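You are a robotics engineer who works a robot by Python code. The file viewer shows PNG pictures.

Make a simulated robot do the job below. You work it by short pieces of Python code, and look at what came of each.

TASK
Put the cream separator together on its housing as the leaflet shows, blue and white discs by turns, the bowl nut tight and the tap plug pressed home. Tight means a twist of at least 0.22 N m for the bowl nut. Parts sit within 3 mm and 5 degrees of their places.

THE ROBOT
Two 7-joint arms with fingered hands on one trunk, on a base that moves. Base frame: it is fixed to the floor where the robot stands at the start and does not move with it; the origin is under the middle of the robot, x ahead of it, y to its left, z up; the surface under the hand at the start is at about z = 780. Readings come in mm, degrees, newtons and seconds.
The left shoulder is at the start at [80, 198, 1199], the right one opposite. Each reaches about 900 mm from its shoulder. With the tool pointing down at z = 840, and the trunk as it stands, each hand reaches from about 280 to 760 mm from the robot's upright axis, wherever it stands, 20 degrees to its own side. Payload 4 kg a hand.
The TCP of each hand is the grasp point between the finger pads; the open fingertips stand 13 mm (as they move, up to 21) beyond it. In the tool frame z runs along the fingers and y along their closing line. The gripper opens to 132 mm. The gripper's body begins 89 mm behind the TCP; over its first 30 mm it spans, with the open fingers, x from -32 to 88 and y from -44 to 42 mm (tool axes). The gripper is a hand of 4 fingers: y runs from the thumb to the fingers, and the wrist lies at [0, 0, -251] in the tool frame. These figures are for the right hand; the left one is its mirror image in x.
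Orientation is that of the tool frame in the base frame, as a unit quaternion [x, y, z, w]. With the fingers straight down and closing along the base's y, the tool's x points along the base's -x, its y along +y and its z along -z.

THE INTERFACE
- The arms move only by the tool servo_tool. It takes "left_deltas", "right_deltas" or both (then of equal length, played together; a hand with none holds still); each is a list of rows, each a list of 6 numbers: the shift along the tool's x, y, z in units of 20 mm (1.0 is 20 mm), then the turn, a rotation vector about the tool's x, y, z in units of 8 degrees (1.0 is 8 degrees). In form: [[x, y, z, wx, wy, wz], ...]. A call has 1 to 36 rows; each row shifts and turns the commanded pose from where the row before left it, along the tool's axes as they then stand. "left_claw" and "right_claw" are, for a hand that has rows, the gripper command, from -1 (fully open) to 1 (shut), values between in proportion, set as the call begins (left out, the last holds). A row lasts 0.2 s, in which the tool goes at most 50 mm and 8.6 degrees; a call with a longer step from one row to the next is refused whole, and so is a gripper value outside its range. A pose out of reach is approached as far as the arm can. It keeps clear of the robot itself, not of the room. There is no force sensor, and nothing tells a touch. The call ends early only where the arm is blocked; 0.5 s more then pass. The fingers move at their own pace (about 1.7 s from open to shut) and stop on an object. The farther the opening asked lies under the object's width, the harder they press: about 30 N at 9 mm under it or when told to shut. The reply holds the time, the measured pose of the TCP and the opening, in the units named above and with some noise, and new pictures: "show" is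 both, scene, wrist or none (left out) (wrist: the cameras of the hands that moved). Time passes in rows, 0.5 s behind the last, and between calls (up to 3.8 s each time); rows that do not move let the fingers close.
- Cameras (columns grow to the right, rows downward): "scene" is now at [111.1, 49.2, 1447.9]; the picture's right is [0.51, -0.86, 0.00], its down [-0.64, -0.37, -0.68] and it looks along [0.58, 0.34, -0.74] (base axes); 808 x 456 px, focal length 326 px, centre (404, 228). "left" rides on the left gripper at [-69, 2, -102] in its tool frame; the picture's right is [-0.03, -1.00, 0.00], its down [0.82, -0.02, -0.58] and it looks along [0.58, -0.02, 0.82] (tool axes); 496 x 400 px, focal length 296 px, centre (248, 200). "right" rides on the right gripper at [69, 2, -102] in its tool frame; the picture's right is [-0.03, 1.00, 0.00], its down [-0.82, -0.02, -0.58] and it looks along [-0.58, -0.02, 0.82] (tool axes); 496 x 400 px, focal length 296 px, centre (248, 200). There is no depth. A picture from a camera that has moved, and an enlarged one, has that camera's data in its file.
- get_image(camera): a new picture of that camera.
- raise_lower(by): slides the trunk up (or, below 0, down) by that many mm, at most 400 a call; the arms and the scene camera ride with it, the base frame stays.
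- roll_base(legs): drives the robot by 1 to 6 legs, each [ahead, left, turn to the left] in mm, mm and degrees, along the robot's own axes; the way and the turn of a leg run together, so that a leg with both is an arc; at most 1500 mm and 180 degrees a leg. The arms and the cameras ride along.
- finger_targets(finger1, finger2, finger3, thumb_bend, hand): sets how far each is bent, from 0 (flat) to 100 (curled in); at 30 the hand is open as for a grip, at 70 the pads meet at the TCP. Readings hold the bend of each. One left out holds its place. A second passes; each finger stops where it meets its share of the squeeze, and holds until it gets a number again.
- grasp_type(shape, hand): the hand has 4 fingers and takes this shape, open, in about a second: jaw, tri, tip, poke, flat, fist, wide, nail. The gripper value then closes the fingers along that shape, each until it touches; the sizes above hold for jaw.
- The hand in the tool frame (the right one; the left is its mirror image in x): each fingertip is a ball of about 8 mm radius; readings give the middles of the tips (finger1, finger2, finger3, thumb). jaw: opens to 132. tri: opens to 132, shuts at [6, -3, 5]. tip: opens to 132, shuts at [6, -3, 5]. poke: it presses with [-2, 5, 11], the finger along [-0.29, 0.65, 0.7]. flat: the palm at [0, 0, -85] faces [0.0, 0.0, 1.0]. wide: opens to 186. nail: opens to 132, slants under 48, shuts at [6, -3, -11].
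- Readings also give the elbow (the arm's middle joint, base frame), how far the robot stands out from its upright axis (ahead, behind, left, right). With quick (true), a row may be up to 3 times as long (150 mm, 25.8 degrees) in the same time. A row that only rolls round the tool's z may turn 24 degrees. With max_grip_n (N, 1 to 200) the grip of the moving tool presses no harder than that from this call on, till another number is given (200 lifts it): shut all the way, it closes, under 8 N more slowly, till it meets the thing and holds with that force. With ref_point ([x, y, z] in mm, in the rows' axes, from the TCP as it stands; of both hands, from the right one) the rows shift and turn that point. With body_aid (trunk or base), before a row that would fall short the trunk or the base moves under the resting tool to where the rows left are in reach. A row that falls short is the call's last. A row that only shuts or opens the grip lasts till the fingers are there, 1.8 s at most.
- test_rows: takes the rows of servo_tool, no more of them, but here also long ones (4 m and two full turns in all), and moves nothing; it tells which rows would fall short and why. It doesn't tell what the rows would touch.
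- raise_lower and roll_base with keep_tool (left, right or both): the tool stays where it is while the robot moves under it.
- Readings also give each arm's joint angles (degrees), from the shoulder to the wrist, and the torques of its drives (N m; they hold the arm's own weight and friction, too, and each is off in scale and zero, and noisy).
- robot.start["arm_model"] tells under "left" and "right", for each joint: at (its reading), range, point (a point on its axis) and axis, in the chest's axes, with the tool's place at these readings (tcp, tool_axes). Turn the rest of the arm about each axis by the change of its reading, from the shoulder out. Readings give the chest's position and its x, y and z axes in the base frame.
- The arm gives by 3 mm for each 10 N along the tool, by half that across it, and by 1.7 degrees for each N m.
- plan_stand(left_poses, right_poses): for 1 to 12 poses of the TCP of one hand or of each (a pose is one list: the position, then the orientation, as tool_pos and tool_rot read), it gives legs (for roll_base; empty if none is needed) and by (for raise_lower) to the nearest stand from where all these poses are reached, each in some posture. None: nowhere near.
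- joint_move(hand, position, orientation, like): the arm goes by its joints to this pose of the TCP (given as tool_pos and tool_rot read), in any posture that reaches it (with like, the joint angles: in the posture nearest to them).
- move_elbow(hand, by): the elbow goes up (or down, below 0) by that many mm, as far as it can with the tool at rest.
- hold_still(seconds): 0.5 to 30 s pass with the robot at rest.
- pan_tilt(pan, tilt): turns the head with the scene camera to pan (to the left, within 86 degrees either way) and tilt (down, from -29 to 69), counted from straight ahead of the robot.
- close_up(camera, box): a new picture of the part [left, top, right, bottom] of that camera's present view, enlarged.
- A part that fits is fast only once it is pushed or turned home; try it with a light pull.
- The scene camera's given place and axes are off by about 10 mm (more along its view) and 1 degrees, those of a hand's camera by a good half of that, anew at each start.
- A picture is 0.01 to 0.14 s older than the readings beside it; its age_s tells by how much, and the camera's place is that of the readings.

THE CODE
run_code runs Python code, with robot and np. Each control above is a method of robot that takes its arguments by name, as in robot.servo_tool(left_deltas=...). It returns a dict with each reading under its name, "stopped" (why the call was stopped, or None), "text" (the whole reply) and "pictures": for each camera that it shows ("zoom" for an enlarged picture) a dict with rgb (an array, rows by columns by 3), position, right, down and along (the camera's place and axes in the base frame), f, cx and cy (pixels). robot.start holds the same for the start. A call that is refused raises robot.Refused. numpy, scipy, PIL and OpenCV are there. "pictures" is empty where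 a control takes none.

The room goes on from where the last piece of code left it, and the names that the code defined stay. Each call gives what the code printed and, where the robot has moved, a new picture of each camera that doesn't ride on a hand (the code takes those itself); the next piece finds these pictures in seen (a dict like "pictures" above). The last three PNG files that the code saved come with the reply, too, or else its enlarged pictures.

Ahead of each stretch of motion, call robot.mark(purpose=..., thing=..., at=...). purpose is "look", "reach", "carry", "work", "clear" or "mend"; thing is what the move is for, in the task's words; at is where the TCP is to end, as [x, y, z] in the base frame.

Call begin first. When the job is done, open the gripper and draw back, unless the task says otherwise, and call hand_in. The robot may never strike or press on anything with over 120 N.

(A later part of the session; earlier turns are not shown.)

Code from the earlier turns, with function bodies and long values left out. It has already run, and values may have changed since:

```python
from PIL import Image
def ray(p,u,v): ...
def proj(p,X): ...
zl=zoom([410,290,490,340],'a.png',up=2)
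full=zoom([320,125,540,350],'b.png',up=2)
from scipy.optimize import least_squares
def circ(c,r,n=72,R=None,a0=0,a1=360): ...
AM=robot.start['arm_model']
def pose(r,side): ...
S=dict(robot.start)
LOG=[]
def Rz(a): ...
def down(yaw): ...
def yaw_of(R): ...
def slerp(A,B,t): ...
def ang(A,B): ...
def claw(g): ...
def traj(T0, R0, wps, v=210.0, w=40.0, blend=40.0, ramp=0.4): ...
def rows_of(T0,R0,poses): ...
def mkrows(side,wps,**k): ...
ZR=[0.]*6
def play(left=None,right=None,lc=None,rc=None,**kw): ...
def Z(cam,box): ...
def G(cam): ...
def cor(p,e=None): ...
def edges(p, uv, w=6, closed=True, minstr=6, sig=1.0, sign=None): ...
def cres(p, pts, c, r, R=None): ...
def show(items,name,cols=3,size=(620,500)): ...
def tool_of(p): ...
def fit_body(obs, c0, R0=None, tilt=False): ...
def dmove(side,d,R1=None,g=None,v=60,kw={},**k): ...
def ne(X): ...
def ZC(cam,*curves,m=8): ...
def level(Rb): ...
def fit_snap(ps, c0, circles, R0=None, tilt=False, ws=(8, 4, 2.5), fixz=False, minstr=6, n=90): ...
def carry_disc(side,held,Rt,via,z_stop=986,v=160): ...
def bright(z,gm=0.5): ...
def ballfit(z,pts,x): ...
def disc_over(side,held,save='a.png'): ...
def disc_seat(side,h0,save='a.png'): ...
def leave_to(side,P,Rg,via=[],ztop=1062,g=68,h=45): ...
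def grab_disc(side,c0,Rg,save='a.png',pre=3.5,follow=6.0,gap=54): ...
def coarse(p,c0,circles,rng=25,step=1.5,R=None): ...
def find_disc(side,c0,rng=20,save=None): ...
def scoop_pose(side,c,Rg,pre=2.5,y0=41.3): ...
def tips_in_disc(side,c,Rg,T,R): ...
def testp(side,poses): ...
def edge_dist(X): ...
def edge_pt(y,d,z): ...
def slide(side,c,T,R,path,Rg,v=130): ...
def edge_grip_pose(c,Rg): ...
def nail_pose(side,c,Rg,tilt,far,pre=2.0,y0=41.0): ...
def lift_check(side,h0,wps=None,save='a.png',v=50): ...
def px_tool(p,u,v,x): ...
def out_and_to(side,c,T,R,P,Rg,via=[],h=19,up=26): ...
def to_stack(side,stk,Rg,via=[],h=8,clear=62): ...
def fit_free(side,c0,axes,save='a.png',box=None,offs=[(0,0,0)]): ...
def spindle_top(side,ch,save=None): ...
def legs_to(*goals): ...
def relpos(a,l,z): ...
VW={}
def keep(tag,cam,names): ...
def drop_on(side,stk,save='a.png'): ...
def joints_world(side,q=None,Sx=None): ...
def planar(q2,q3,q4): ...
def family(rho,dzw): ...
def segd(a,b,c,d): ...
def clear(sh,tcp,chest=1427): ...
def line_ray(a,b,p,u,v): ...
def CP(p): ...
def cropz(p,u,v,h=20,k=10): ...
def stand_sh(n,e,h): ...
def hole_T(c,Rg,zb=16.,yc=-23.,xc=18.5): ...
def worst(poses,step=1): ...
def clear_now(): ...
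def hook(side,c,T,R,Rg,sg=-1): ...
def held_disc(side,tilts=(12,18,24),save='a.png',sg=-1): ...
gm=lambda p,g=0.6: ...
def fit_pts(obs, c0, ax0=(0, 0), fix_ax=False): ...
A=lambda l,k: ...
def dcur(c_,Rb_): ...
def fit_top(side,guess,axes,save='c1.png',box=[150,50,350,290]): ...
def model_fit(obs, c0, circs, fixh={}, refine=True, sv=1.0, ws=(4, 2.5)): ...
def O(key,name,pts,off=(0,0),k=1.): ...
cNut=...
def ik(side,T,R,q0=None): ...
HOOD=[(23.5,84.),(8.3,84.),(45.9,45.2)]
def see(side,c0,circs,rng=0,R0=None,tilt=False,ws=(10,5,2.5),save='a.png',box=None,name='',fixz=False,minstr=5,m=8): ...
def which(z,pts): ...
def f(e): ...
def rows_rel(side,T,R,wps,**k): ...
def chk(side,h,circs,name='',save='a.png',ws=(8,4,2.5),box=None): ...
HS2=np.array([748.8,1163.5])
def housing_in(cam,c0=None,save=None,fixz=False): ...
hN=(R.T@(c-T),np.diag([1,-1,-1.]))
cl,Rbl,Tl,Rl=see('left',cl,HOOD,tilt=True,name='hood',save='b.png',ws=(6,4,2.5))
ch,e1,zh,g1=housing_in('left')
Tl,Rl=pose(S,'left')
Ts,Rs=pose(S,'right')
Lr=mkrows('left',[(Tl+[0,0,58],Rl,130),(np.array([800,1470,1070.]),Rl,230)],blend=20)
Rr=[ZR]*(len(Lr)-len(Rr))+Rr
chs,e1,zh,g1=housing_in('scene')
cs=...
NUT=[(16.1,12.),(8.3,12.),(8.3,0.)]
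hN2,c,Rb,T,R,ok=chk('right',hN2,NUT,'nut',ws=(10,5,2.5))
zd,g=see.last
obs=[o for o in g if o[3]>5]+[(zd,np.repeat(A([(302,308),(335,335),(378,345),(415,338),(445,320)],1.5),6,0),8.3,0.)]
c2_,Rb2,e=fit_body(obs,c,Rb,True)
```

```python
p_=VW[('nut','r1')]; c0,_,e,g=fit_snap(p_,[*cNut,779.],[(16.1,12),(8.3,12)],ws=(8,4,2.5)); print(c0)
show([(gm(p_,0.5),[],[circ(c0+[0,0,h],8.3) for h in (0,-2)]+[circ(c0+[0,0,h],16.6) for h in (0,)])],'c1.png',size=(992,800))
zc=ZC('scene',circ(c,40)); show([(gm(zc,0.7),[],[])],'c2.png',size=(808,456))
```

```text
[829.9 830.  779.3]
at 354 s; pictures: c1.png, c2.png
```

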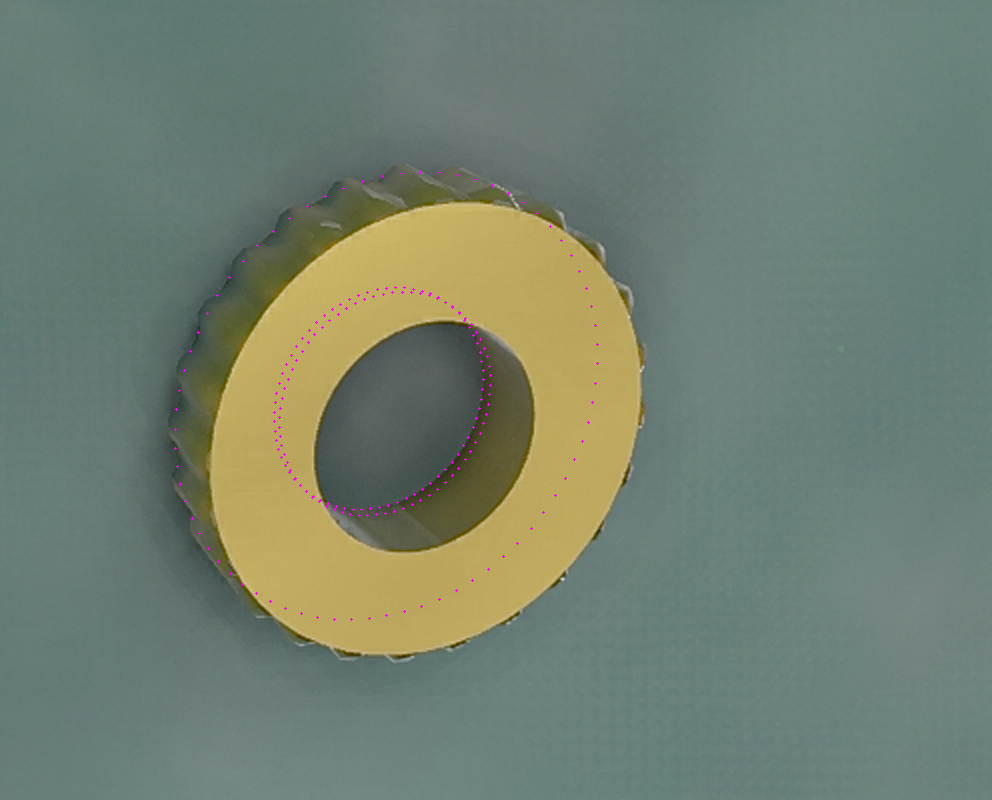

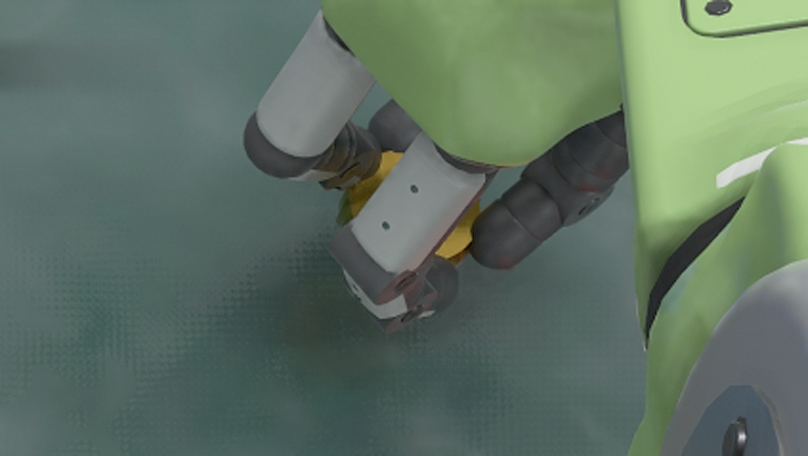

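```python
NUT=[(16.1,12.),(8.3,12.),(8.3,-2.)]
hN=hN2; Ts,Rs=pose(S,'right'); RS=down(214)
Tg=np.r_[HS2,1040.]-RS@hN[0]
robot.mark(purpose='carry',thing='bowl nut',at=list(map(float,Tg)))
wr=[(Ts+[-8,20,110],Rs,170),(np.array([765,1070,1078.]),RS,220),(np.r_[Tg[:2],1078],RS,140),(Tg,RS,60)]
Rr=mkrows('right',wr,blend=18,ramp=0.5); tx=robot.test_rows(right_deltas=Rr)['text']; print(len(Rr),tx[:100])
if tx.startswith('every'):
    r=play(right=Rr); print(S['right_fingertips'],S['right_joint angles'])
    hN,c,Rb,T,R,ok=chk('right',hN,NUT,'nut',ws=(14,6,2.5)); print((R.T@Rb[:,2]*100).round(1))
    ch,e1,zh,g1=housing_in('right',save='b.png'); print(ch,e1,ch-c)
    pg=G('right'); Image.fromarray(pg['rgb']).resize((992,800)).save('c1.png')
```

```text
17 every row is in reach
right fingertips at the last pose, as now bent (base frame): [[771.0, 1165.0, 
[[18.4, 8.9, 2.9], [-18.0, 11.0, 3.4], [-18.2, -12.2, 4.0], [19.1, -4.7, 3.6]] [-28.4, -17.0, 85.7, 41.4, 124.7, 141.9, -157.6]
nut [ 750.6 1163.2 1037.7] err 0.13 n 152 in tool [-0.6 -1.1 14.1] tilt [-2.3  3.2]
   moved in hand [ 0.2 -0.1 -0.1]
[  0.   -6.7 -99.8]
[ 749.8 1163.5  930.8] 0.13661599348363146 [  -0.8    0.4 -106.9]
at 359 s; pictures: scene, a.png, b.png, c1.png
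```

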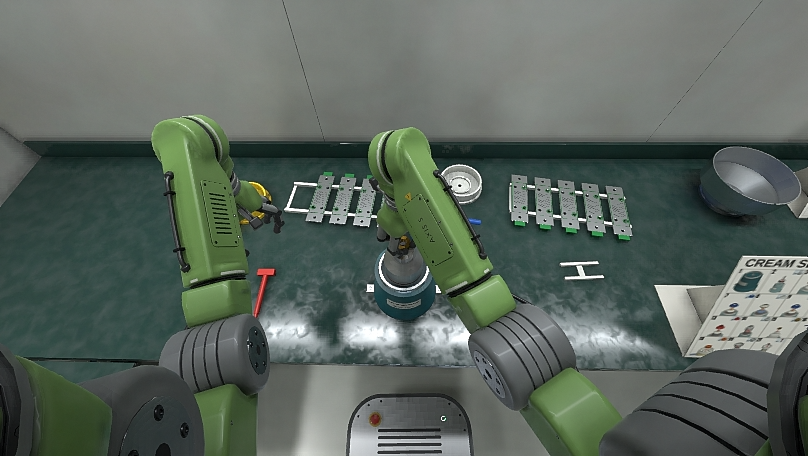

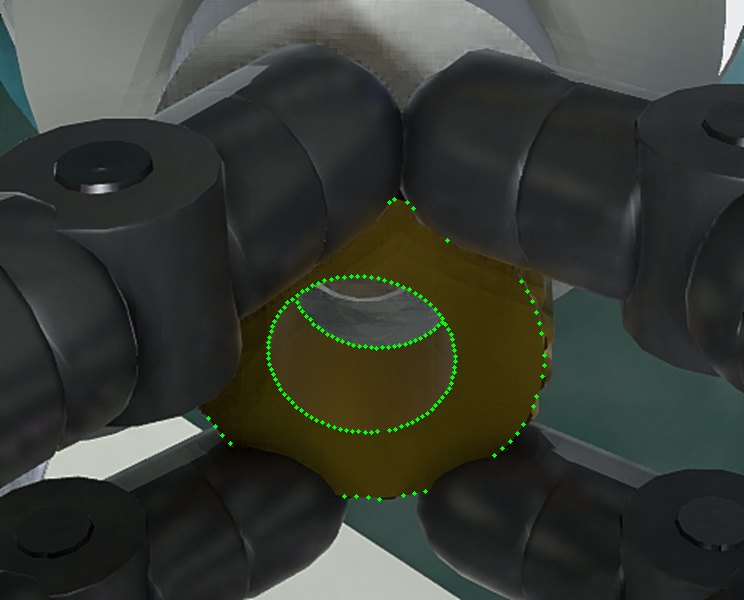

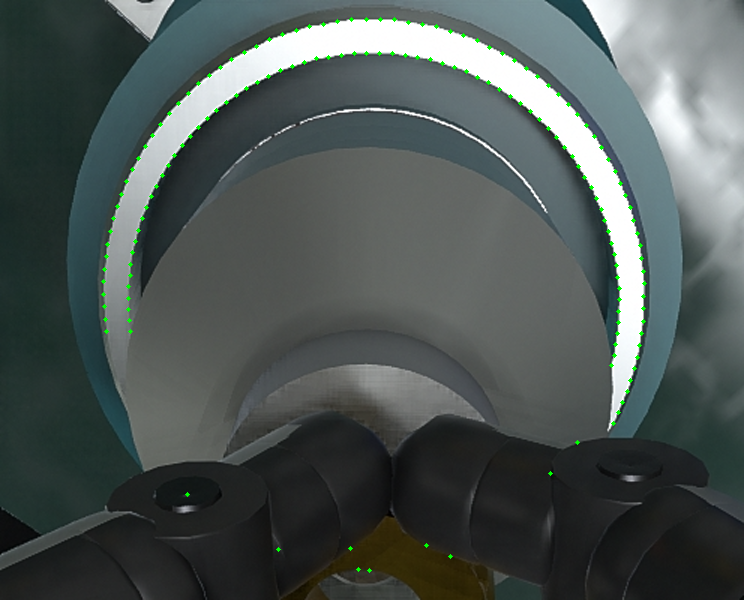

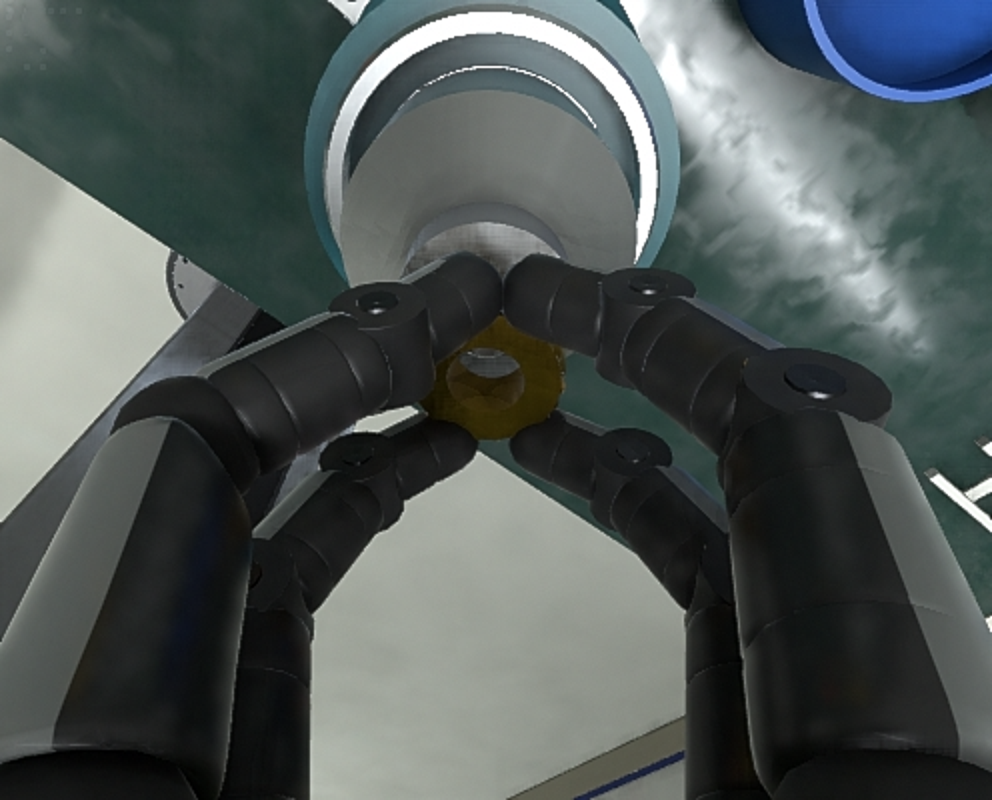

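```python
def hood_in(cam,ch,save=None):
    zh=ZC(cam,circ(ch+[0,0,46],48),circ(ch+[0,0,85],26),m=2)
    c_,_,e,g=fit_snap(zh,ch+[0,0,1.],[(45.9,45.2),(23.5,84),(23.5,67.8)],ws=(6,4,2.5),minstr=4,n=120,fixz=True)
    if save: show([(zh,[x[1] for x in g],[])],save,size=(744,600))
    print('hood',c_,round(e,2),sum(len(x[1]) for x in g)); return c_
hd=hood_in('right',ch); ax=(hd[:2]+ch[:2])/2
Rl_=level(Rb)@R; cb=c-2*Rb[:,2]; pb=R.T@(cb-T)      # bore mouth in tool
ztip=ch[2]+98.3
T1=np.r_[ax,ztip+2]-Rl_@pb; T2=T1-[0,0,6.5]
tq0=np.array(S['right_joint torques'])
r=play(right=rows_rel('right',T,R,[(T1,Rl_,20),(T2,Rl_,12)],blend=0.8,w=12)); print(S['right_fingertips'],np.array(S['right_joint torques'])-tq0)
hN2,c,Rb,T,R,ok=chk('right',hN,NUT[:2],'nut',ws=(14,6,2.5)); print((R.T@Rb[:,2]*100).round(1))
ch,e1,zh,g1=housing_in('right'); print('nut over housing',c-ch,'tcp',T-ch,'wanted',T2[2]-ztip+98.3)
```

```text
hood [ 749.3 1163.7  931.8] 0.52 152
[[18.4, 8.9, 2.9], [-18.0, 11.0, 3.4], [-18.2, -12.2, 4.0], [19.1, -4.7, 3.6]] [-0.9 -0.1 -0.9  0.6  0.   0.1 -0.2]
nut [ 748.1 1164.6 1027.4] err 0.15 n 104 in tool [-0.6 -1.1 14. ] tilt [-0.   0.2]
   moved in hand [ 0.  0. -0.]
[  0.1  -6.9 -99.8]
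nut over housing [-0.8 -0.2 95.9] tcp [  0.8  -1.5 109.9] wanted 109.77504520357324
at 361 s; pictures: scene, a.png
```

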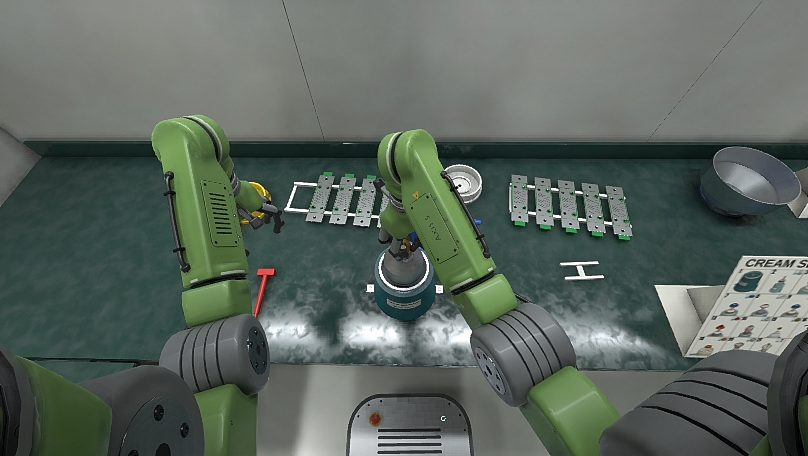

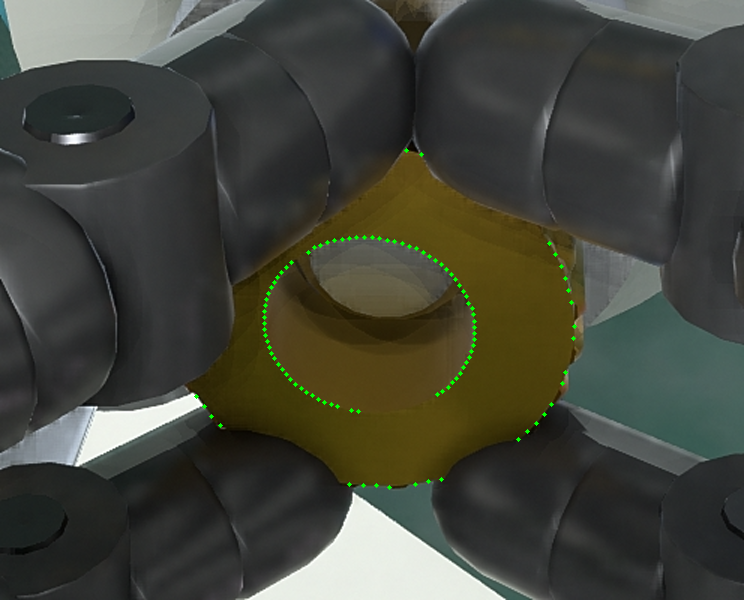

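```python
hN=hN2; Tprev=T-ch
r=dmove('right',[0.4,0.1,-4],v=12); print(S['right_fingertips'],np.array(S['right_joint torques'])-tq0)
hN2,c,Rb,T,R,ok=chk('right',hN,NUT[:2],'nut',ws=(14,6,2.5))
ch,e1,zh,g1=housing_in('right'); print('nut over housing',c-ch,'tcp moved',T-ch-Tprev)
```

```text
[[18.4, 8.9, 2.9], [-18.0, 11.0, 3.4], [-18.2, -12.2, 4.0], [19.7, -5.0, 3.3]] [-0.8 -0.1 -2.4 -1.1  0.1  0.2 -0.1]
nut [ 748.5 1164.7 1025.8] err 0.18 n 102 in tool [-0.6 -1.  14.1] tilt [-0.1  0.1]
   moved in hand [0.  0.  0.1]
nut over housing [-0.1 -0.1 93.4] tcp moved [ 0.6  0.1 -2.4]
at 362 s; pictures: scene, a.png
```

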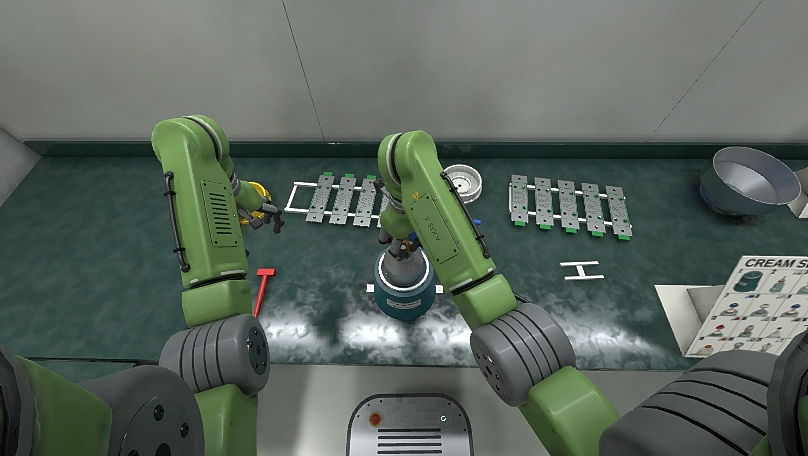

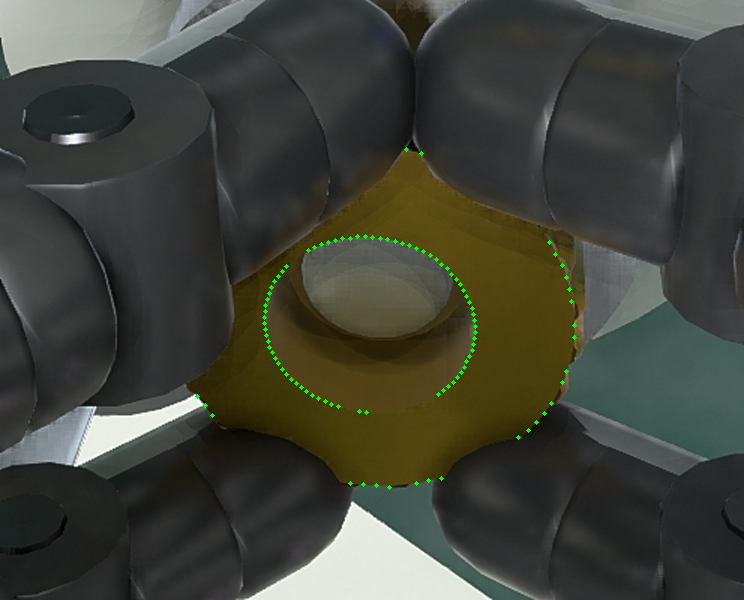

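```python
def screw_rows(side,axis_xy,T,deg,dz,step=8.3):
    # turn about the upright line through axis_xy (camera frame; T = camera-derived TCP), deg<0 is clockwise from above
    Ts,Rs=pose(S,side); a=np.r_[np.array(axis_xy)-T[:2]+Ts[:2],0]; n=int(np.ceil(abs(deg)/step))+1
    w=np.r_[0.5,np.ones(n-2),0.5]; s_=np.cumsum(w)/w.sum()
    return rows_of(Ts,Rs,[(a+Rz(deg*k_)@(Ts-a)+[0,0,dz*k_],Rz(deg*k_)@Rs) for k_ in s_])
def nut_state(h,save='a.png'):
    h2,c,Rb,T,R,ok=chk('right',h,NUT[:2],'nut',ws=(14,6,2.5),save=save)
    ch,e1,zh,g1=housing_in('right'); print('nut over housing',(c-ch).round(1),'q7',S['right_joint angles'][6],'tq',S['right_joint torques'],S['right_fingertips']); return h2,c,Rb,T,R,ch
z_a=Z('scene',[375,235,435,290]); hN=hN2
robot.mark(purpose='work',thing='bowl nut',at=list(map(float,T-[0,0,7])))
r=play(right=screw_rows('right',(c[:2]+ch[:2])/2,T,-160,-0.8))
hN,c,Rb,T,R,ch=nut_state(hN); z_b=Z('scene',[375,235,435,290]); show([(gm(z_a,.7),[],[]),(gm(z_b,.7),[],[])],'b.png',size=(808,456))
```

```text
nut [ 746.9 1162.1 1024.7] err 0.21 n 124 in tool [-0.7 -1.2 14.1] tilt [-0.4  0. ]
   moved in hand [-0.1 -0.2  0.1]
nut over housing [-0.8  0.1 92.6] q7 -3.7 tq [-2.3, 11.01, 15.34, 7.85, 0.0, 0.48, -0.18] [[18.4, 8.9, 2.9], [-18.0, 11.0, 3.4], [-18.2, -12.2, 4.0], [20.5, -5.9, 2.7]]
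at 366 s; pictures: scene, a.png, b.png
```

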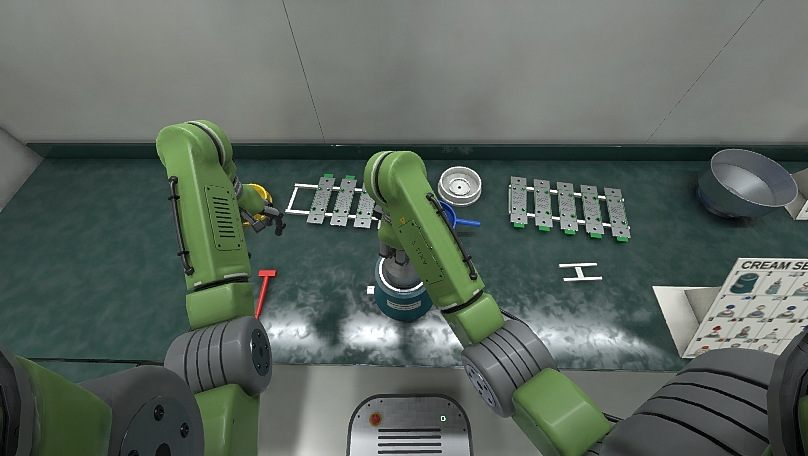

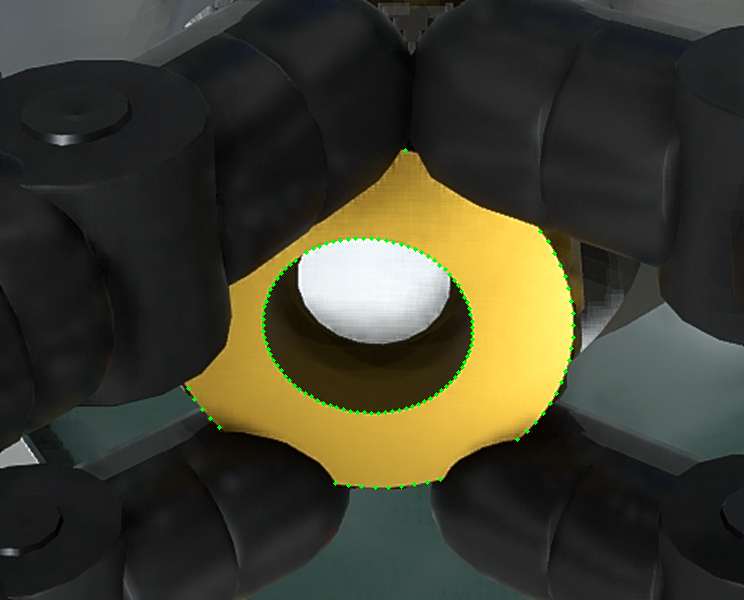

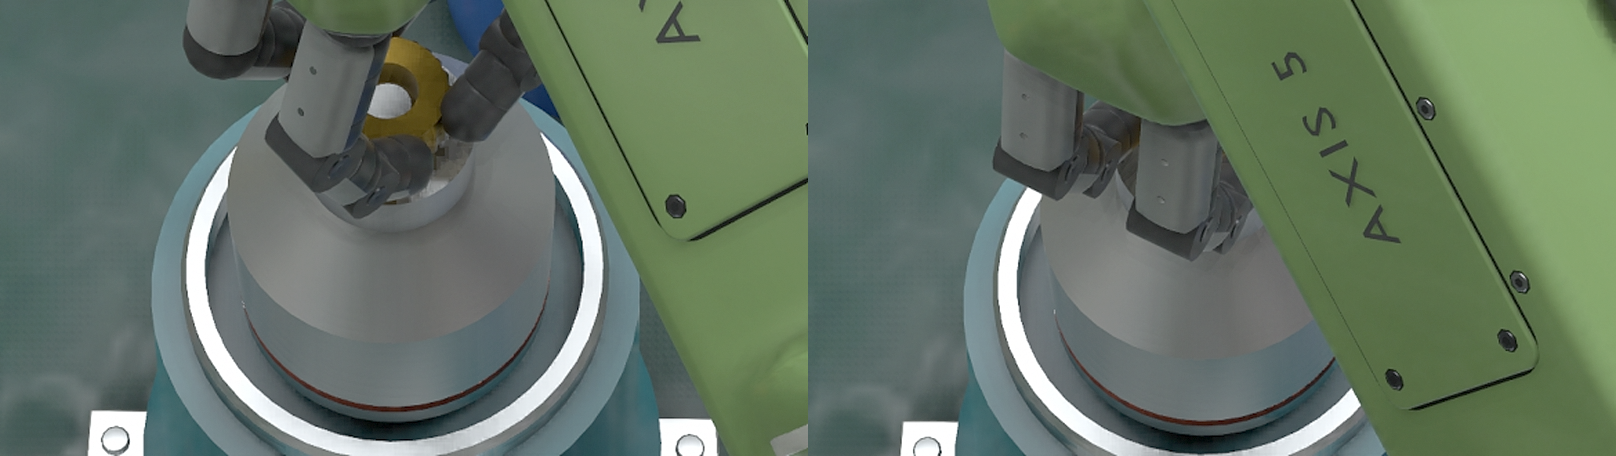

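```python
def tip_depth(c,Rb,save=None,guess=None):
    zd=ZC('right',circ(c+Rb[:,2]*12,11)); q=cor(zd); best=None
    for h in (np.arange(3,14,1.0) if guess is None else guess+np.array([-1,0,1.])):
        cc,_,e,g=None,None,None,None
        pts=edges(q,proj(q,circ(c+Rb[:,2]*h,6.3,90,Rb)),7,closed=True,minstr=5)
        if len(pts)<8: continue
        pts=pts[np.abs(cres(q,pts,c+Rb[:,2]*12,8.3,Rb))>4]; pts=pts[cres(q,pts,c+Rb[:,2]*12,8.3,Rb)<0]
        if len(pts)<8: continue
        s=least_squares(lambda x:np.r_[cres(q,pts,c+Rb@[x[1],x[2],x[0]],x[3],Rb),x[1]*30,x[2]*30,(x[3]-6.3)*3],[h,0,0,6.3],loss='cauchy',f_scale=1.)
        n=int((np.abs(s.fun[:-3])<2).sum())
        if best is None or n>best[0]: best=(n,s.x,pts)
    if best is None: return None
    if save: show([(zd,[best[2]],[])],save,size=(620,500))
    print('tip below nut top %.2f'%(12-best[1][0]),'r %.2f n %d'%(best[1][3],best[0])); return 12-best[1][0]
d0=tip_depth(c,Rb,'c1.png')
r=play(right=screw_rows('right',(c[:2]+ch[:2])/2,T,-165,-0.8))
hN,c,Rb,T,R,ch=nut_state(hN); d1=tip_depth(c,Rb,'c2.png')
```

```text
tip below nut top 7.14 r 6.28 n 51
nut [ 749.6 1164.5 1023.9] err 0.14 n 124 in tool [-0.7 -1.3 14.7] tilt [0.3 0.1]
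   moved in hand [-0.  -0.   0.6]
nut over housing [ 0.7 -0.  92.8] q7 153.8 tq [-1.48, 17.19, 20.46, 9.35, -0.08, 0.32, -0.08] [[18.4, 8.9, 2.9], [-18.0, 11.0, 3.4], [-18.2, -12.2, 4.0], [20.5, -5.9, 2.7]]
tip below nut top 7.11 r 6.26 n 50
at 371 s; pictures: scene, c1.png, a.png, c2.png
```

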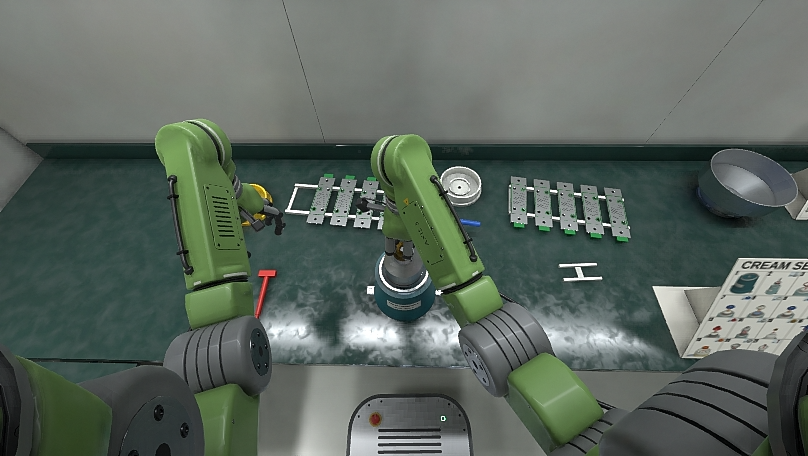

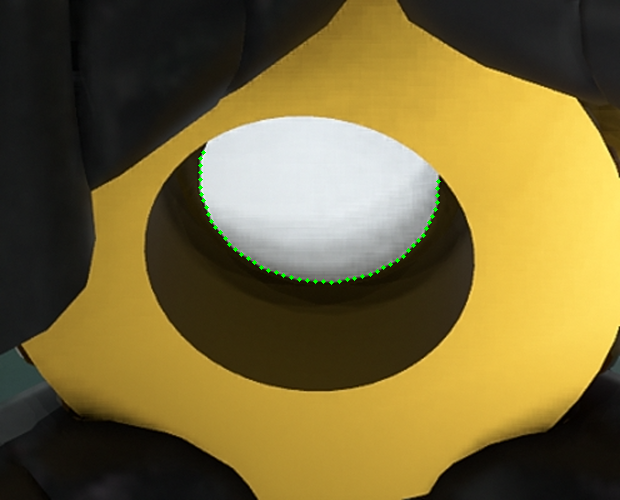

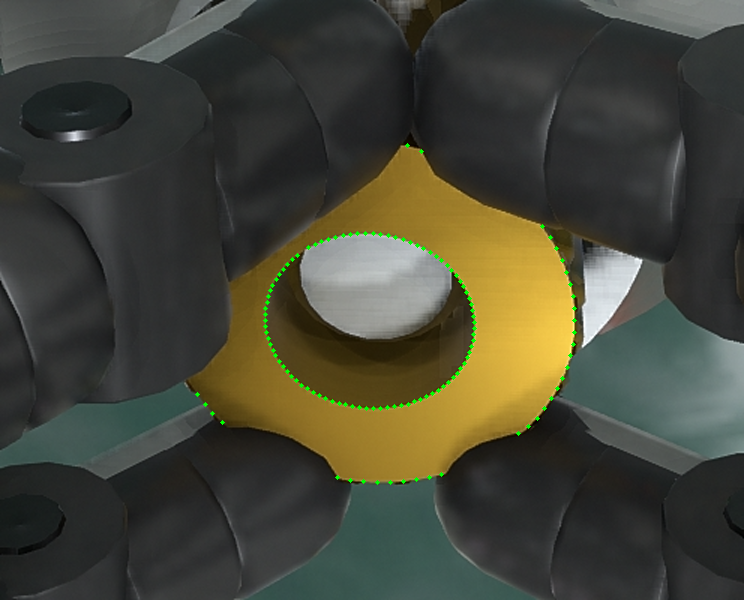

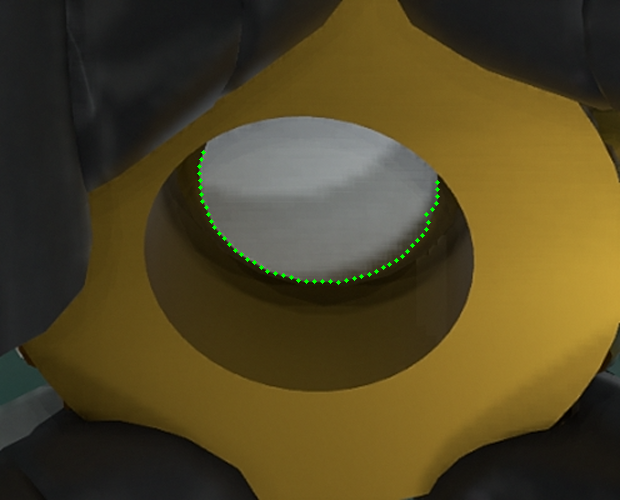

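```python
im1=np.array(Image.open('c1.png')); im2=np.array(Image.open('c2.png'))
def phase(im):
    g_=(im[...,1]>250)&(im[...,0]<10)&(im[...,2]<10); from scipy import ndimage as ndi
    lab,n=ndi.label(g_); P=np.array(ndi.center_of_mass(g_,lab,range(1,n+1)))[:,::-1]; return P
zd=ZC('right',circ(c+Rb[:,2]*12,11)); q=cor(zd)
for im in (im1,im2):
    P=phase(im)/1.25; X=np.array([ray(q,*p_)[0]+ray(q,*p_)[1]*(((c+Rb[:,2]*4.87-ray(q,*p_)[0])@Rb[:,2])/(ray(q,*p_)[1]@Rb[:,2])) for p_ in P])-c
    X=X@R; th=np.arctan2(X[:,1],X[:,0]); rr=np.hypot(X[:,0],X[:,1]); B0=np.c_[np.ones_like(th),np.cos(th),np.sin(th)]
    for N in (12,14,16,18,20,24):
        B_=np.c_[B0,np.cos(N*th),np.sin(N*th)]; w_=np.linalg.lstsq(B_,rr,rcond=None)[0]; print(N,'amp %.3f ph %.1f'%(np.hypot(*w_[3:]),np.degrees(np.arctan2(w_[4],w_[3]))/N),end=' | ')
    print()
zl5=Z('scene',[690,290,790,360]); Image.fromarray(zl5['rgb']).save('a.png')
print(type(zl),type(full))
```

```text
12 amp 0.003 ph 13.6 | 14 amp 0.007 ph 0.8 | 16 amp 0.003 ph 9.1 | 18 amp 0.009 ph 2.0 | 20 amp 0.033 ph -4.3 | 24 amp 0.004 ph -6.6 | 
12 amp 0.019 ph 3.4 | 14 amp 0.020 ph -8.4 | 16 amp 0.023 ph 7.8 | 18 amp 0.017 ph -2.3 | 20 amp 0.043 ph -7.0 | 24 amp 0.015 ph -4.5 | 
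<class 'dict'> <class 'dict'>
at 371 s; pictures: a.png
```

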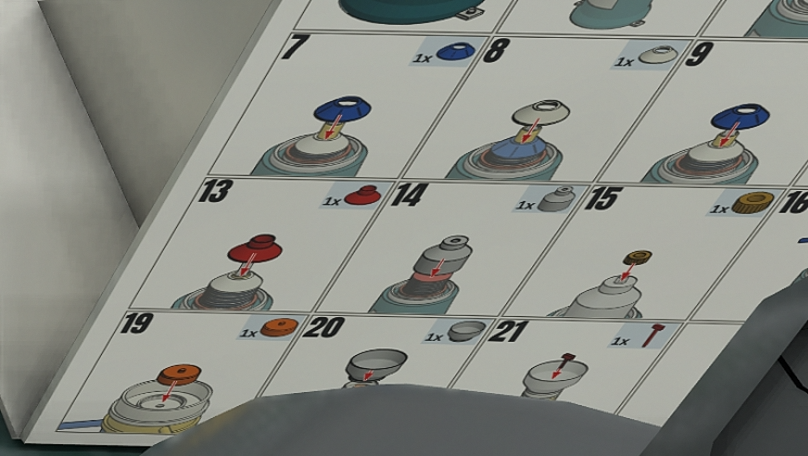

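```python
def facet(im,r_,h,Ns,a0=0,a1=360):
    p_=dict(q,rgb=im,f=q['f']*1.25,cx=q['cx']*1.25,cy=q['cy']*1.25)
    P=edges(p_,proj(p_,circ(c+Rb[:,2]*h,r_,400,Rb)),6,closed=True,minstr=8)
    X=np.array([ray(p_,*u)[0]+ray(p_,*u)[1]*(((c+Rb[:,2]*h-ray(p_,*u)[0])@Rb[:,2])/(ray(p_,*u)[1]@Rb[:,2])) for u in P])-c-Rb[:,2]*h
    X=X@R; th=np.arctan2(X[:,1],X[:,0]); rr=np.hypot(X[:,0],X[:,1]); B0=np.c_[np.ones_like(th),np.cos(th),np.sin(th),np.cos(2*th),np.sin(2*th)]
    k_=np.abs(rr-B0@np.linalg.lstsq(B0,rr,rcond=None)[0])<0.15; th,rr,B0=th[k_],rr[k_],B0[k_]; out=[]
    for N in Ns:
        B_=np.c_[B0,np.cos(N*th),np.sin(N*th)]; w_=np.linalg.lstsq(B_,rr,rcond=None)[0]; out.append((N,round(np.hypot(*w_[5:])*1000),round(np.degrees(np.arctan2(w_[6],w_[5]))/N,1)))
    return len(th),sorted(out,key=lambda x:-x[1])[:3]
for im in (im1,im2): print(facet(im,8.3,12,range(16,66,4)))
Image.fromarray(np.hstack([im1[60:420,440:620],im2[60:420,440:620]])).resize((1080,1080)).save('c3.png')
print([ (round(l['t'],1),l.get('right_joint torques',[0]*7)[6]) for l in LOG[-8:]] if isinstance(LOG[-1],dict) else type(LOG[-1]))
```

```text
(397, [(48, 5, np.float64(2.3)), (36, 3, np.float64(-0.6)), (16, 2, np.float64(-3.6))])
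(394, [(48, 6, np.float64(1.9)), (16, 2, np.float64(-1.1)), (40, 2, np.float64(-1.0))])
[(350.1, -0.22), (351.7, -0.18), (354.4, -0.01), (358.9, -0.02), (360.6, -0.21), (361.7, -0.11), (366.2, -0.18), (370.6, -0.08)]
at 371 s; pictures: c3.png
```

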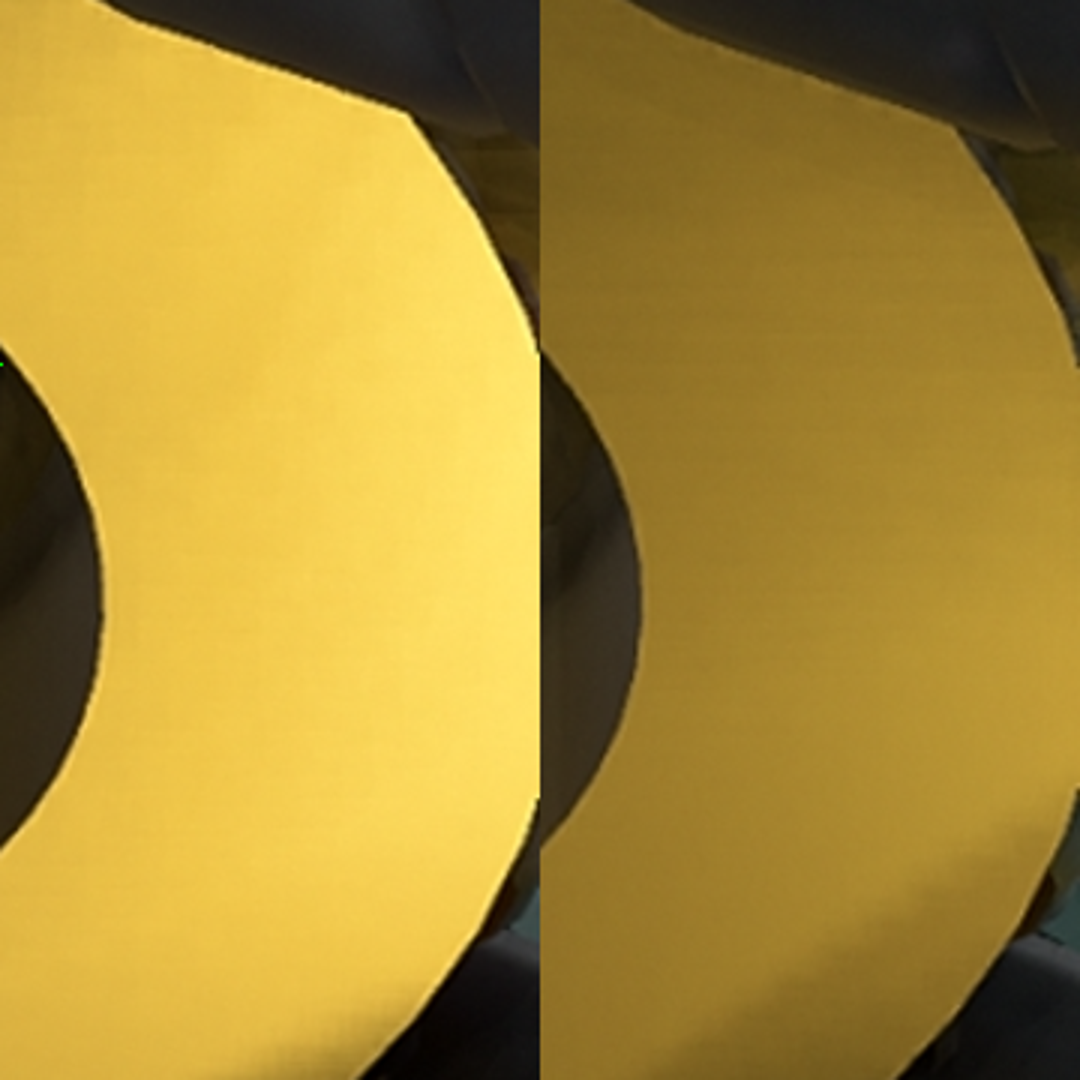

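```python
def facet2(zd,cc,Rb,r_,Ns,mask=None,Rref=None):
    p_=cor(zd); P=edges(p_,proj(p_,circ(cc,r_,500,Rb)),5,closed=True,minstr=8)
    if mask is not None: P=P[mask(p_,P)]
    X=np.array([ray(p_,*u)[0]+ray(p_,*u)[1]*(((cc-ray(p_,*u)[0])@Rb[:,2])/(ray(p_,*u)[1]@Rb[:,2])) for u in P])-cc
    th=np.arctan2(X[:,1],X[:,0]); rr=np.linalg.norm(X,axis=1); B0=np.c_[np.ones_like(th),np.cos(th),np.sin(th)]
    for it in range(2):
        k_=np.abs(rr-B0@np.linalg.lstsq(B0,rr,rcond=None)[0])<(0.3,0.12)[it]; th,rr,B0=th[k_],rr[k_],B0[k_]
    out=[]
    for N in Ns:
        B_=np.c_[B0,np.cos(N*th),np.sin(N*th)]; w_=np.linalg.lstsq(B_,rr,rcond=None)[0]; out.append((N,round(np.hypot(*w_[3:])*1000),float(round(np.degrees(np.arctan2(w_[4],w_[3]))/N,1))))
    return len(th),out
def phases(c,Rb,d):
    zd=ZC('right',circ(c+Rb[:,2]*12,11))
    print('world phase: spindle',facet2(zd,c+Rb[:,2]*(12-d),Rb,6.27,[20],mask=lambda p_,P:cres(p_,P,c+Rb[:,2]*12,8.3,Rb)<-6),'nut bore',facet2(zd,c+Rb[:,2]*12,Rb,8.3,[48]),'yaw %.1f'%yaw_of(tool_of(zd)[1]))
phases(c,Rb,d1); z_a=Z('right',[255,140,305,215])
r=play(right=screw_rows('right',(c[:2]+ch[:2])/2,T,-10.5,-2.2,step=4))
hN,c,Rb,T,R,ch=nut_state(hN,save=None); d2=tip_depth(c,Rb); phases(c,Rb,d2); z_b=Z('right',[255,140,305,215])
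show([(gm(z_a,.6),[],[]),(gm(z_b,.6),[],[])],'b.png',size=(744,600))
```

```text
world phase: spindle (270, [(20, 30, 5.6)]) nut bore (496, [(48, 5, -0.2)]) yaw -110.9
nut [ 748.2 1164.7 1023.7] err 0.12 n 115 in tool [-0.6 -1.3 14.5] tilt [ 0.  -0.1]
   moved in hand [ 0.1 -0.  -0.2]
nut over housing [ 0.   0.3 92.8] q7 162.2 tq [-0.56, 12.69, 16.26, 7.6, -0.21, 0.3, -0.07] [[18.4, 8.9, 2.9], [-18.0, 11.0, 3.4], [-18.2, -12.2, 4.0], [20.5, -5.9, 2.7]]
tip below nut top 7.05 r 6.25 n 49
world phase: spindle (261, [(20, 32, -1.2)]) nut bore (379, [(48, 6, -3.2)]) yaw -121.4
at 372 s; pictures: scene, b.png
```

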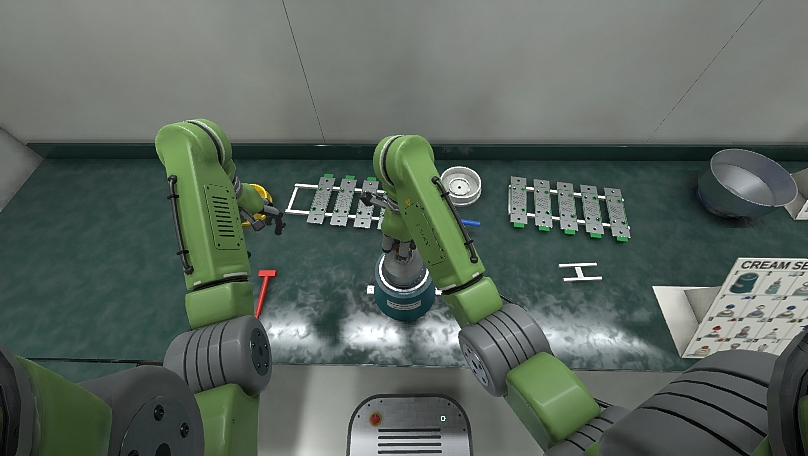

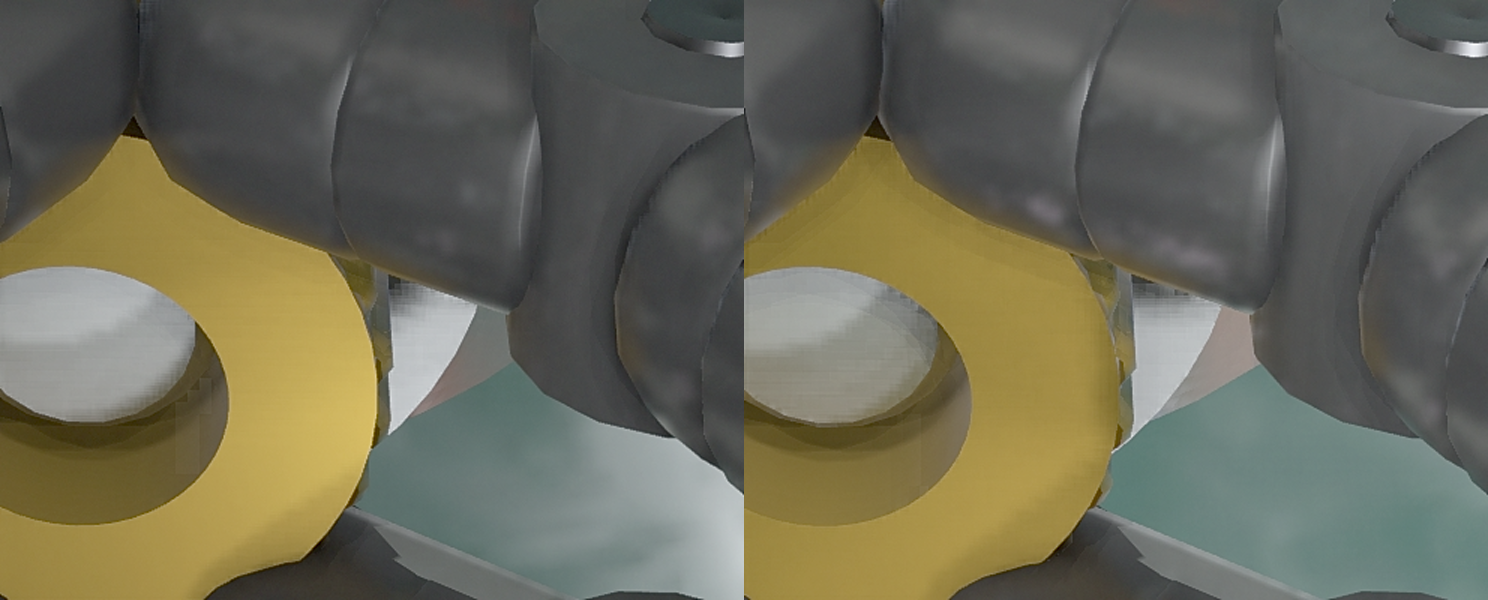

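```python
def side_R(az,tilt,camdown=True,side='left'):
    # fingers point along azimuth az (base frame), tilted down by tilt; closing line level
    z=np.array([np.cos(np.radians(az))*np.cos(np.radians(tilt)),np.sin(np.radians(az))*np.cos(np.radians(tilt)),-np.sin(np.radians(tilt))])
    y=np.cross([0,0,1.],z); y/=np.linalg.norm(y); x=np.cross(y,z)
    camup=(-x[2]>0) if side=='left' else (x[2]>0)
    if camup==camdown: x,y=-x,-y
    return np.stack([x,y,z],1)
Tl,Rl=pose(S,'left'); print(S['left_joint angles'],yaw_of(Rl))
for az in (-100,-80,-60,-40,-20):
    for tilt in (15,30):
        Rg=side_R(az,tilt); Tg=np.r_[HS2,958.]-Rg[:,2]*5
        print(az,tilt,ik('left',Tg,Rg),round(ang(Rl,Rg)),'| cam up',ik('left',Tg,side_R(az,tilt,False)),round(ang(Rl,side_R(az,tilt,False))))
```

```text
[15.9, -21.7, 87.4, 46.9, 116.9, 148.8, 59.2] -140.2181355295025
-100 15 (array([  7.,  26., -12.,  76., 164., 164., -83.]), 95.8) 149 | cam up (array([  7.,  26., -12.,  76., 164., 164.,  97.]), 95.8) 85
-100 30 (array([  3.,  21., -12.,  92., 164., 157., -63.]), 72.9) 146 | cam up (array([  3.,  21., -12.,  92., 164., 157., 117.]), 72.9) 72
-80 15 (array([ 11.,  17., -12.,  96., 164., 164., -66.]), 142.0) 134 | cam up (array([ 11.,  17., -12.,  96., 164., 164., 114.]), 142.1) 95
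-80 30 (array([ -6.,  11., -12., 118., 164., 134., -17.]), 104.1) 129 | cam up (array([ -6.,  11., -12., 118., 164., 134., 163.]), 104.1) 84
-60 15 (array([ -3.,  -7., -26., 106., 110., -52., 172.]), 36.5) 119 | cam up (array([ -5.,   6., -12., 127., 164., 130., 172.]), 166.7) 107
-60 30 (array([-32., -17., -12., 126., 164.,  49.,  69.]), 76.4) 113 | cam up (array([ -5.,   7., -12., 124., 164., 129., 172.]), 122.3) 98
-40 15 (array([-19., -62.,  73.,  51., 137., -21., 138.]), 0.0) 106 | cam up (array([ -1.,   4., -12., 130., 164., 129., 172.]), 197.0) 120
-40 30 (array([-31., -20., -11., 123., 164.,  38.,  84.]), 21.2) 97 | cam up (array([ -0.,   5., -12., 127., 164., 130., 172.]), 162.6) 114
-20 15 (array([-47., -39.,  28.,  87.,  87.,  38., 172.]), 0.0) 94 | cam up (array([  4.,   1., -12., 134., 164., 129., 172.]), 238.9) 135
-20 30 (array([-43., -48.,  48.,  84., 123.,  43., 134.]), 0.0) 83 | cam up (array([  5.,   2., -12., 130., 164., 132., 172.]), 212.6) 130
at 372 s; pictures: none, as the robot has not moved
```

```python
rng_=np.random.default_rng(0); rgL=np.array(AM['left']['range'])
def ik_multi(side,T,R,n=8):
    rg=np.array(AM[side]['range']); out=[]
    for i in range(n):
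        q,e=ik(side,T,R,None if i==0 else rng_.uniform(rg[:,0]*0.8,rg[:,1]*0.8))
        if e<0.5: out.append((float(np.min(np.minimum(q-rg[:,0],rg[:,1]-q)[[0,1,3,4,5,6]])),q))
    return max(out,key=lambda x:x[0]) if out else None
def hold_pose(az,tilt,b=18,z=963.):
    Rg=side_R(az,tilt); u=np.array([np.cos(np.radians(az)),np.sin(np.radians(az)),0]); return np.r_[HS2,z]-b*u,Rg,u
for az in (-150,-120,-90,-60,-45,-35,-25,-15,0):
    Tg,Rg,u=hold_pose(az,32); a_=ik_multi('left',Tg,Rg,6); b_=ik_multi('left',Tg-u*70+[0,0,40],Rg,6) if a_ else None
    print(az,a_,b_)
```

```text
-150 None None
-120 (15.0, array([   3.,    5.,   50.,   23.,  100., -131., -157.])) (2.0, array([ 10.,  18.,  25.,  47., 162., 161., -91.]))
-90 (35.0, array([   6.,   -3.,    6.,   93.,   95., -113., -137.])) (36.0, array([  18.,  -21.,   46.,   71.,  105., -128., -135.]))
-60 (38.0, array([  -2.,  -27.,   15.,  105.,   69.,  -71., -134.])) (10.0, array([  15.,  -23.,   -5.,  129., -154.,   93.,   -6.]))
-45 (29.0, array([ -15.,  -26.,    1.,  118.,   43.,  -48., -114.])) (9.0, array([  -3.,  -39.,    4.,  130., -155.,   58.,   25.]))
-35 (0.0, array([-27., -66.,  71.,  72.,  10., -22., -89.])) (14.0, array([-26., -42.,   2., 133.,  14., -41., -84.]))
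-25 (28.0, array([-39., -38.,  22., 106., -17., -44., -44.])) (15.0, array([-50., -39.,   2., 132., 128.,  55., 121.]))
-15 (36.0, array([-48., -30.,  14., 109., -28., -61., -18.])) (22.0, array([-64., -44.,  24., 116., -29., -77.,  -2.]))
0 (37.0, array([-57., -14.,  -0., 110., -29., -86.,   5.])) (27.0, array([ -73.,  -39.,   40.,   96.,  -25., -102.,   21.]))
at 372 s; pictures: none, as the robot has not moved
```

```python
def roll_rows(deg,mx=23.5):
    # turn about the tool's z; deg>0 is clockwise from above for a hand that points down
    n=int(np.ceil(abs(deg)/mx))+1; w=np.r_[0.5,np.ones(n-2),0.5]; w=w/w.sum()*deg
    return [[0,0,0,0,0,float(a/8)] for a in w]
Tl,Rl=pose(S,'left'); Tg,RHold,u=hold_pose(-24,32)
pre=Tg-u*75+[0,0,42]
wl=[(np.array([715,1370,1050.]),slerp(Rl,RHold,0.55),200),(pre+[-8,45,8],RHold,150),(pre,RHold,110),(Tg-u*38+[0,0,16],RHold,80)]
Lr=mkrows('left',wl,blend=25,w=38); print(len(Lr),robot.test_rows(left_deltas=mkrows('left',wl+[(Tg,RHold,60)],blend=25,w=38))['text'][:600])
q=np.array(S['left_joint angles'])
for T_,R_ in traj(Tl,Rl,wl+[(Tg,RHold,60)],blend=25,w=38)[::2]:
    q,e=ik('left',T_,R_,q); W=T_-251*R_[:,2]; print(q,e,'r tcp %d'%np.linalg.norm(T_[:2]-HS2),'wrist',ne(W).round(),round(W[2]))
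```

```text
18 every row is in reach
left fingertips at the last pose, as now bent (base frame): [[709.0, 1136.0, 943.0], [727.0, 1128.0, 973.0], [759.0, 1199.0, 973.0], [741.0, 1207.0, 942.0]]
[ 16. -23.  86.  49. 119. 147.  60.] 0.0 r tcp 308 wrist [ 632. 1537.] 1323
[ 12. -38.  82.  73. 127. 136.  62.] 0.0 r tcp 277 wrist [ 570. 1501.] 1313
[  8. -50.  72.  96. 139. 120.  67.] 0.0 r tcp 244 wrist [ 501. 1469.] 1293
[  4. -59.  59. 113. 151.  99.  72.] 0.0 r tcp 213 wrist [ 436. 1444.] 1266
[ -7. -65.  46. 122. 158.  74.  81.] 0.0 r tcp 175 wrist [ 382. 1416.] 1228
[-25. -66.  35. 124. 152.  51. 100.] 0.0 r tcp 141 wrist [ 339. 1391.] 1183
[-45. -60.  27. 121. 129.  47. 125.] 0.0 r tcp 115 wrist [ 316. 1365.] 1145
[-51. -53.  28. 116. 125.  53. 127.] 0.0 r tcp 87 wrist [ 331. 1332.] 1133
[-46. -48.  28. 111. 130.  49. 123.] 0.0 r tcp 61 wrist [ 355. 1322.] 1116
[-42. -44.  28. 106. 133.  46. 120.] 0.0 r tcp 39 wrist [ 376. 1315.] 1105
[-40. -41.  28. 103. 136.  45. 117.] 0.0 r tcp 20 wrist [ 394. 1310.] 1097
at 372 s; pictures: scene
```

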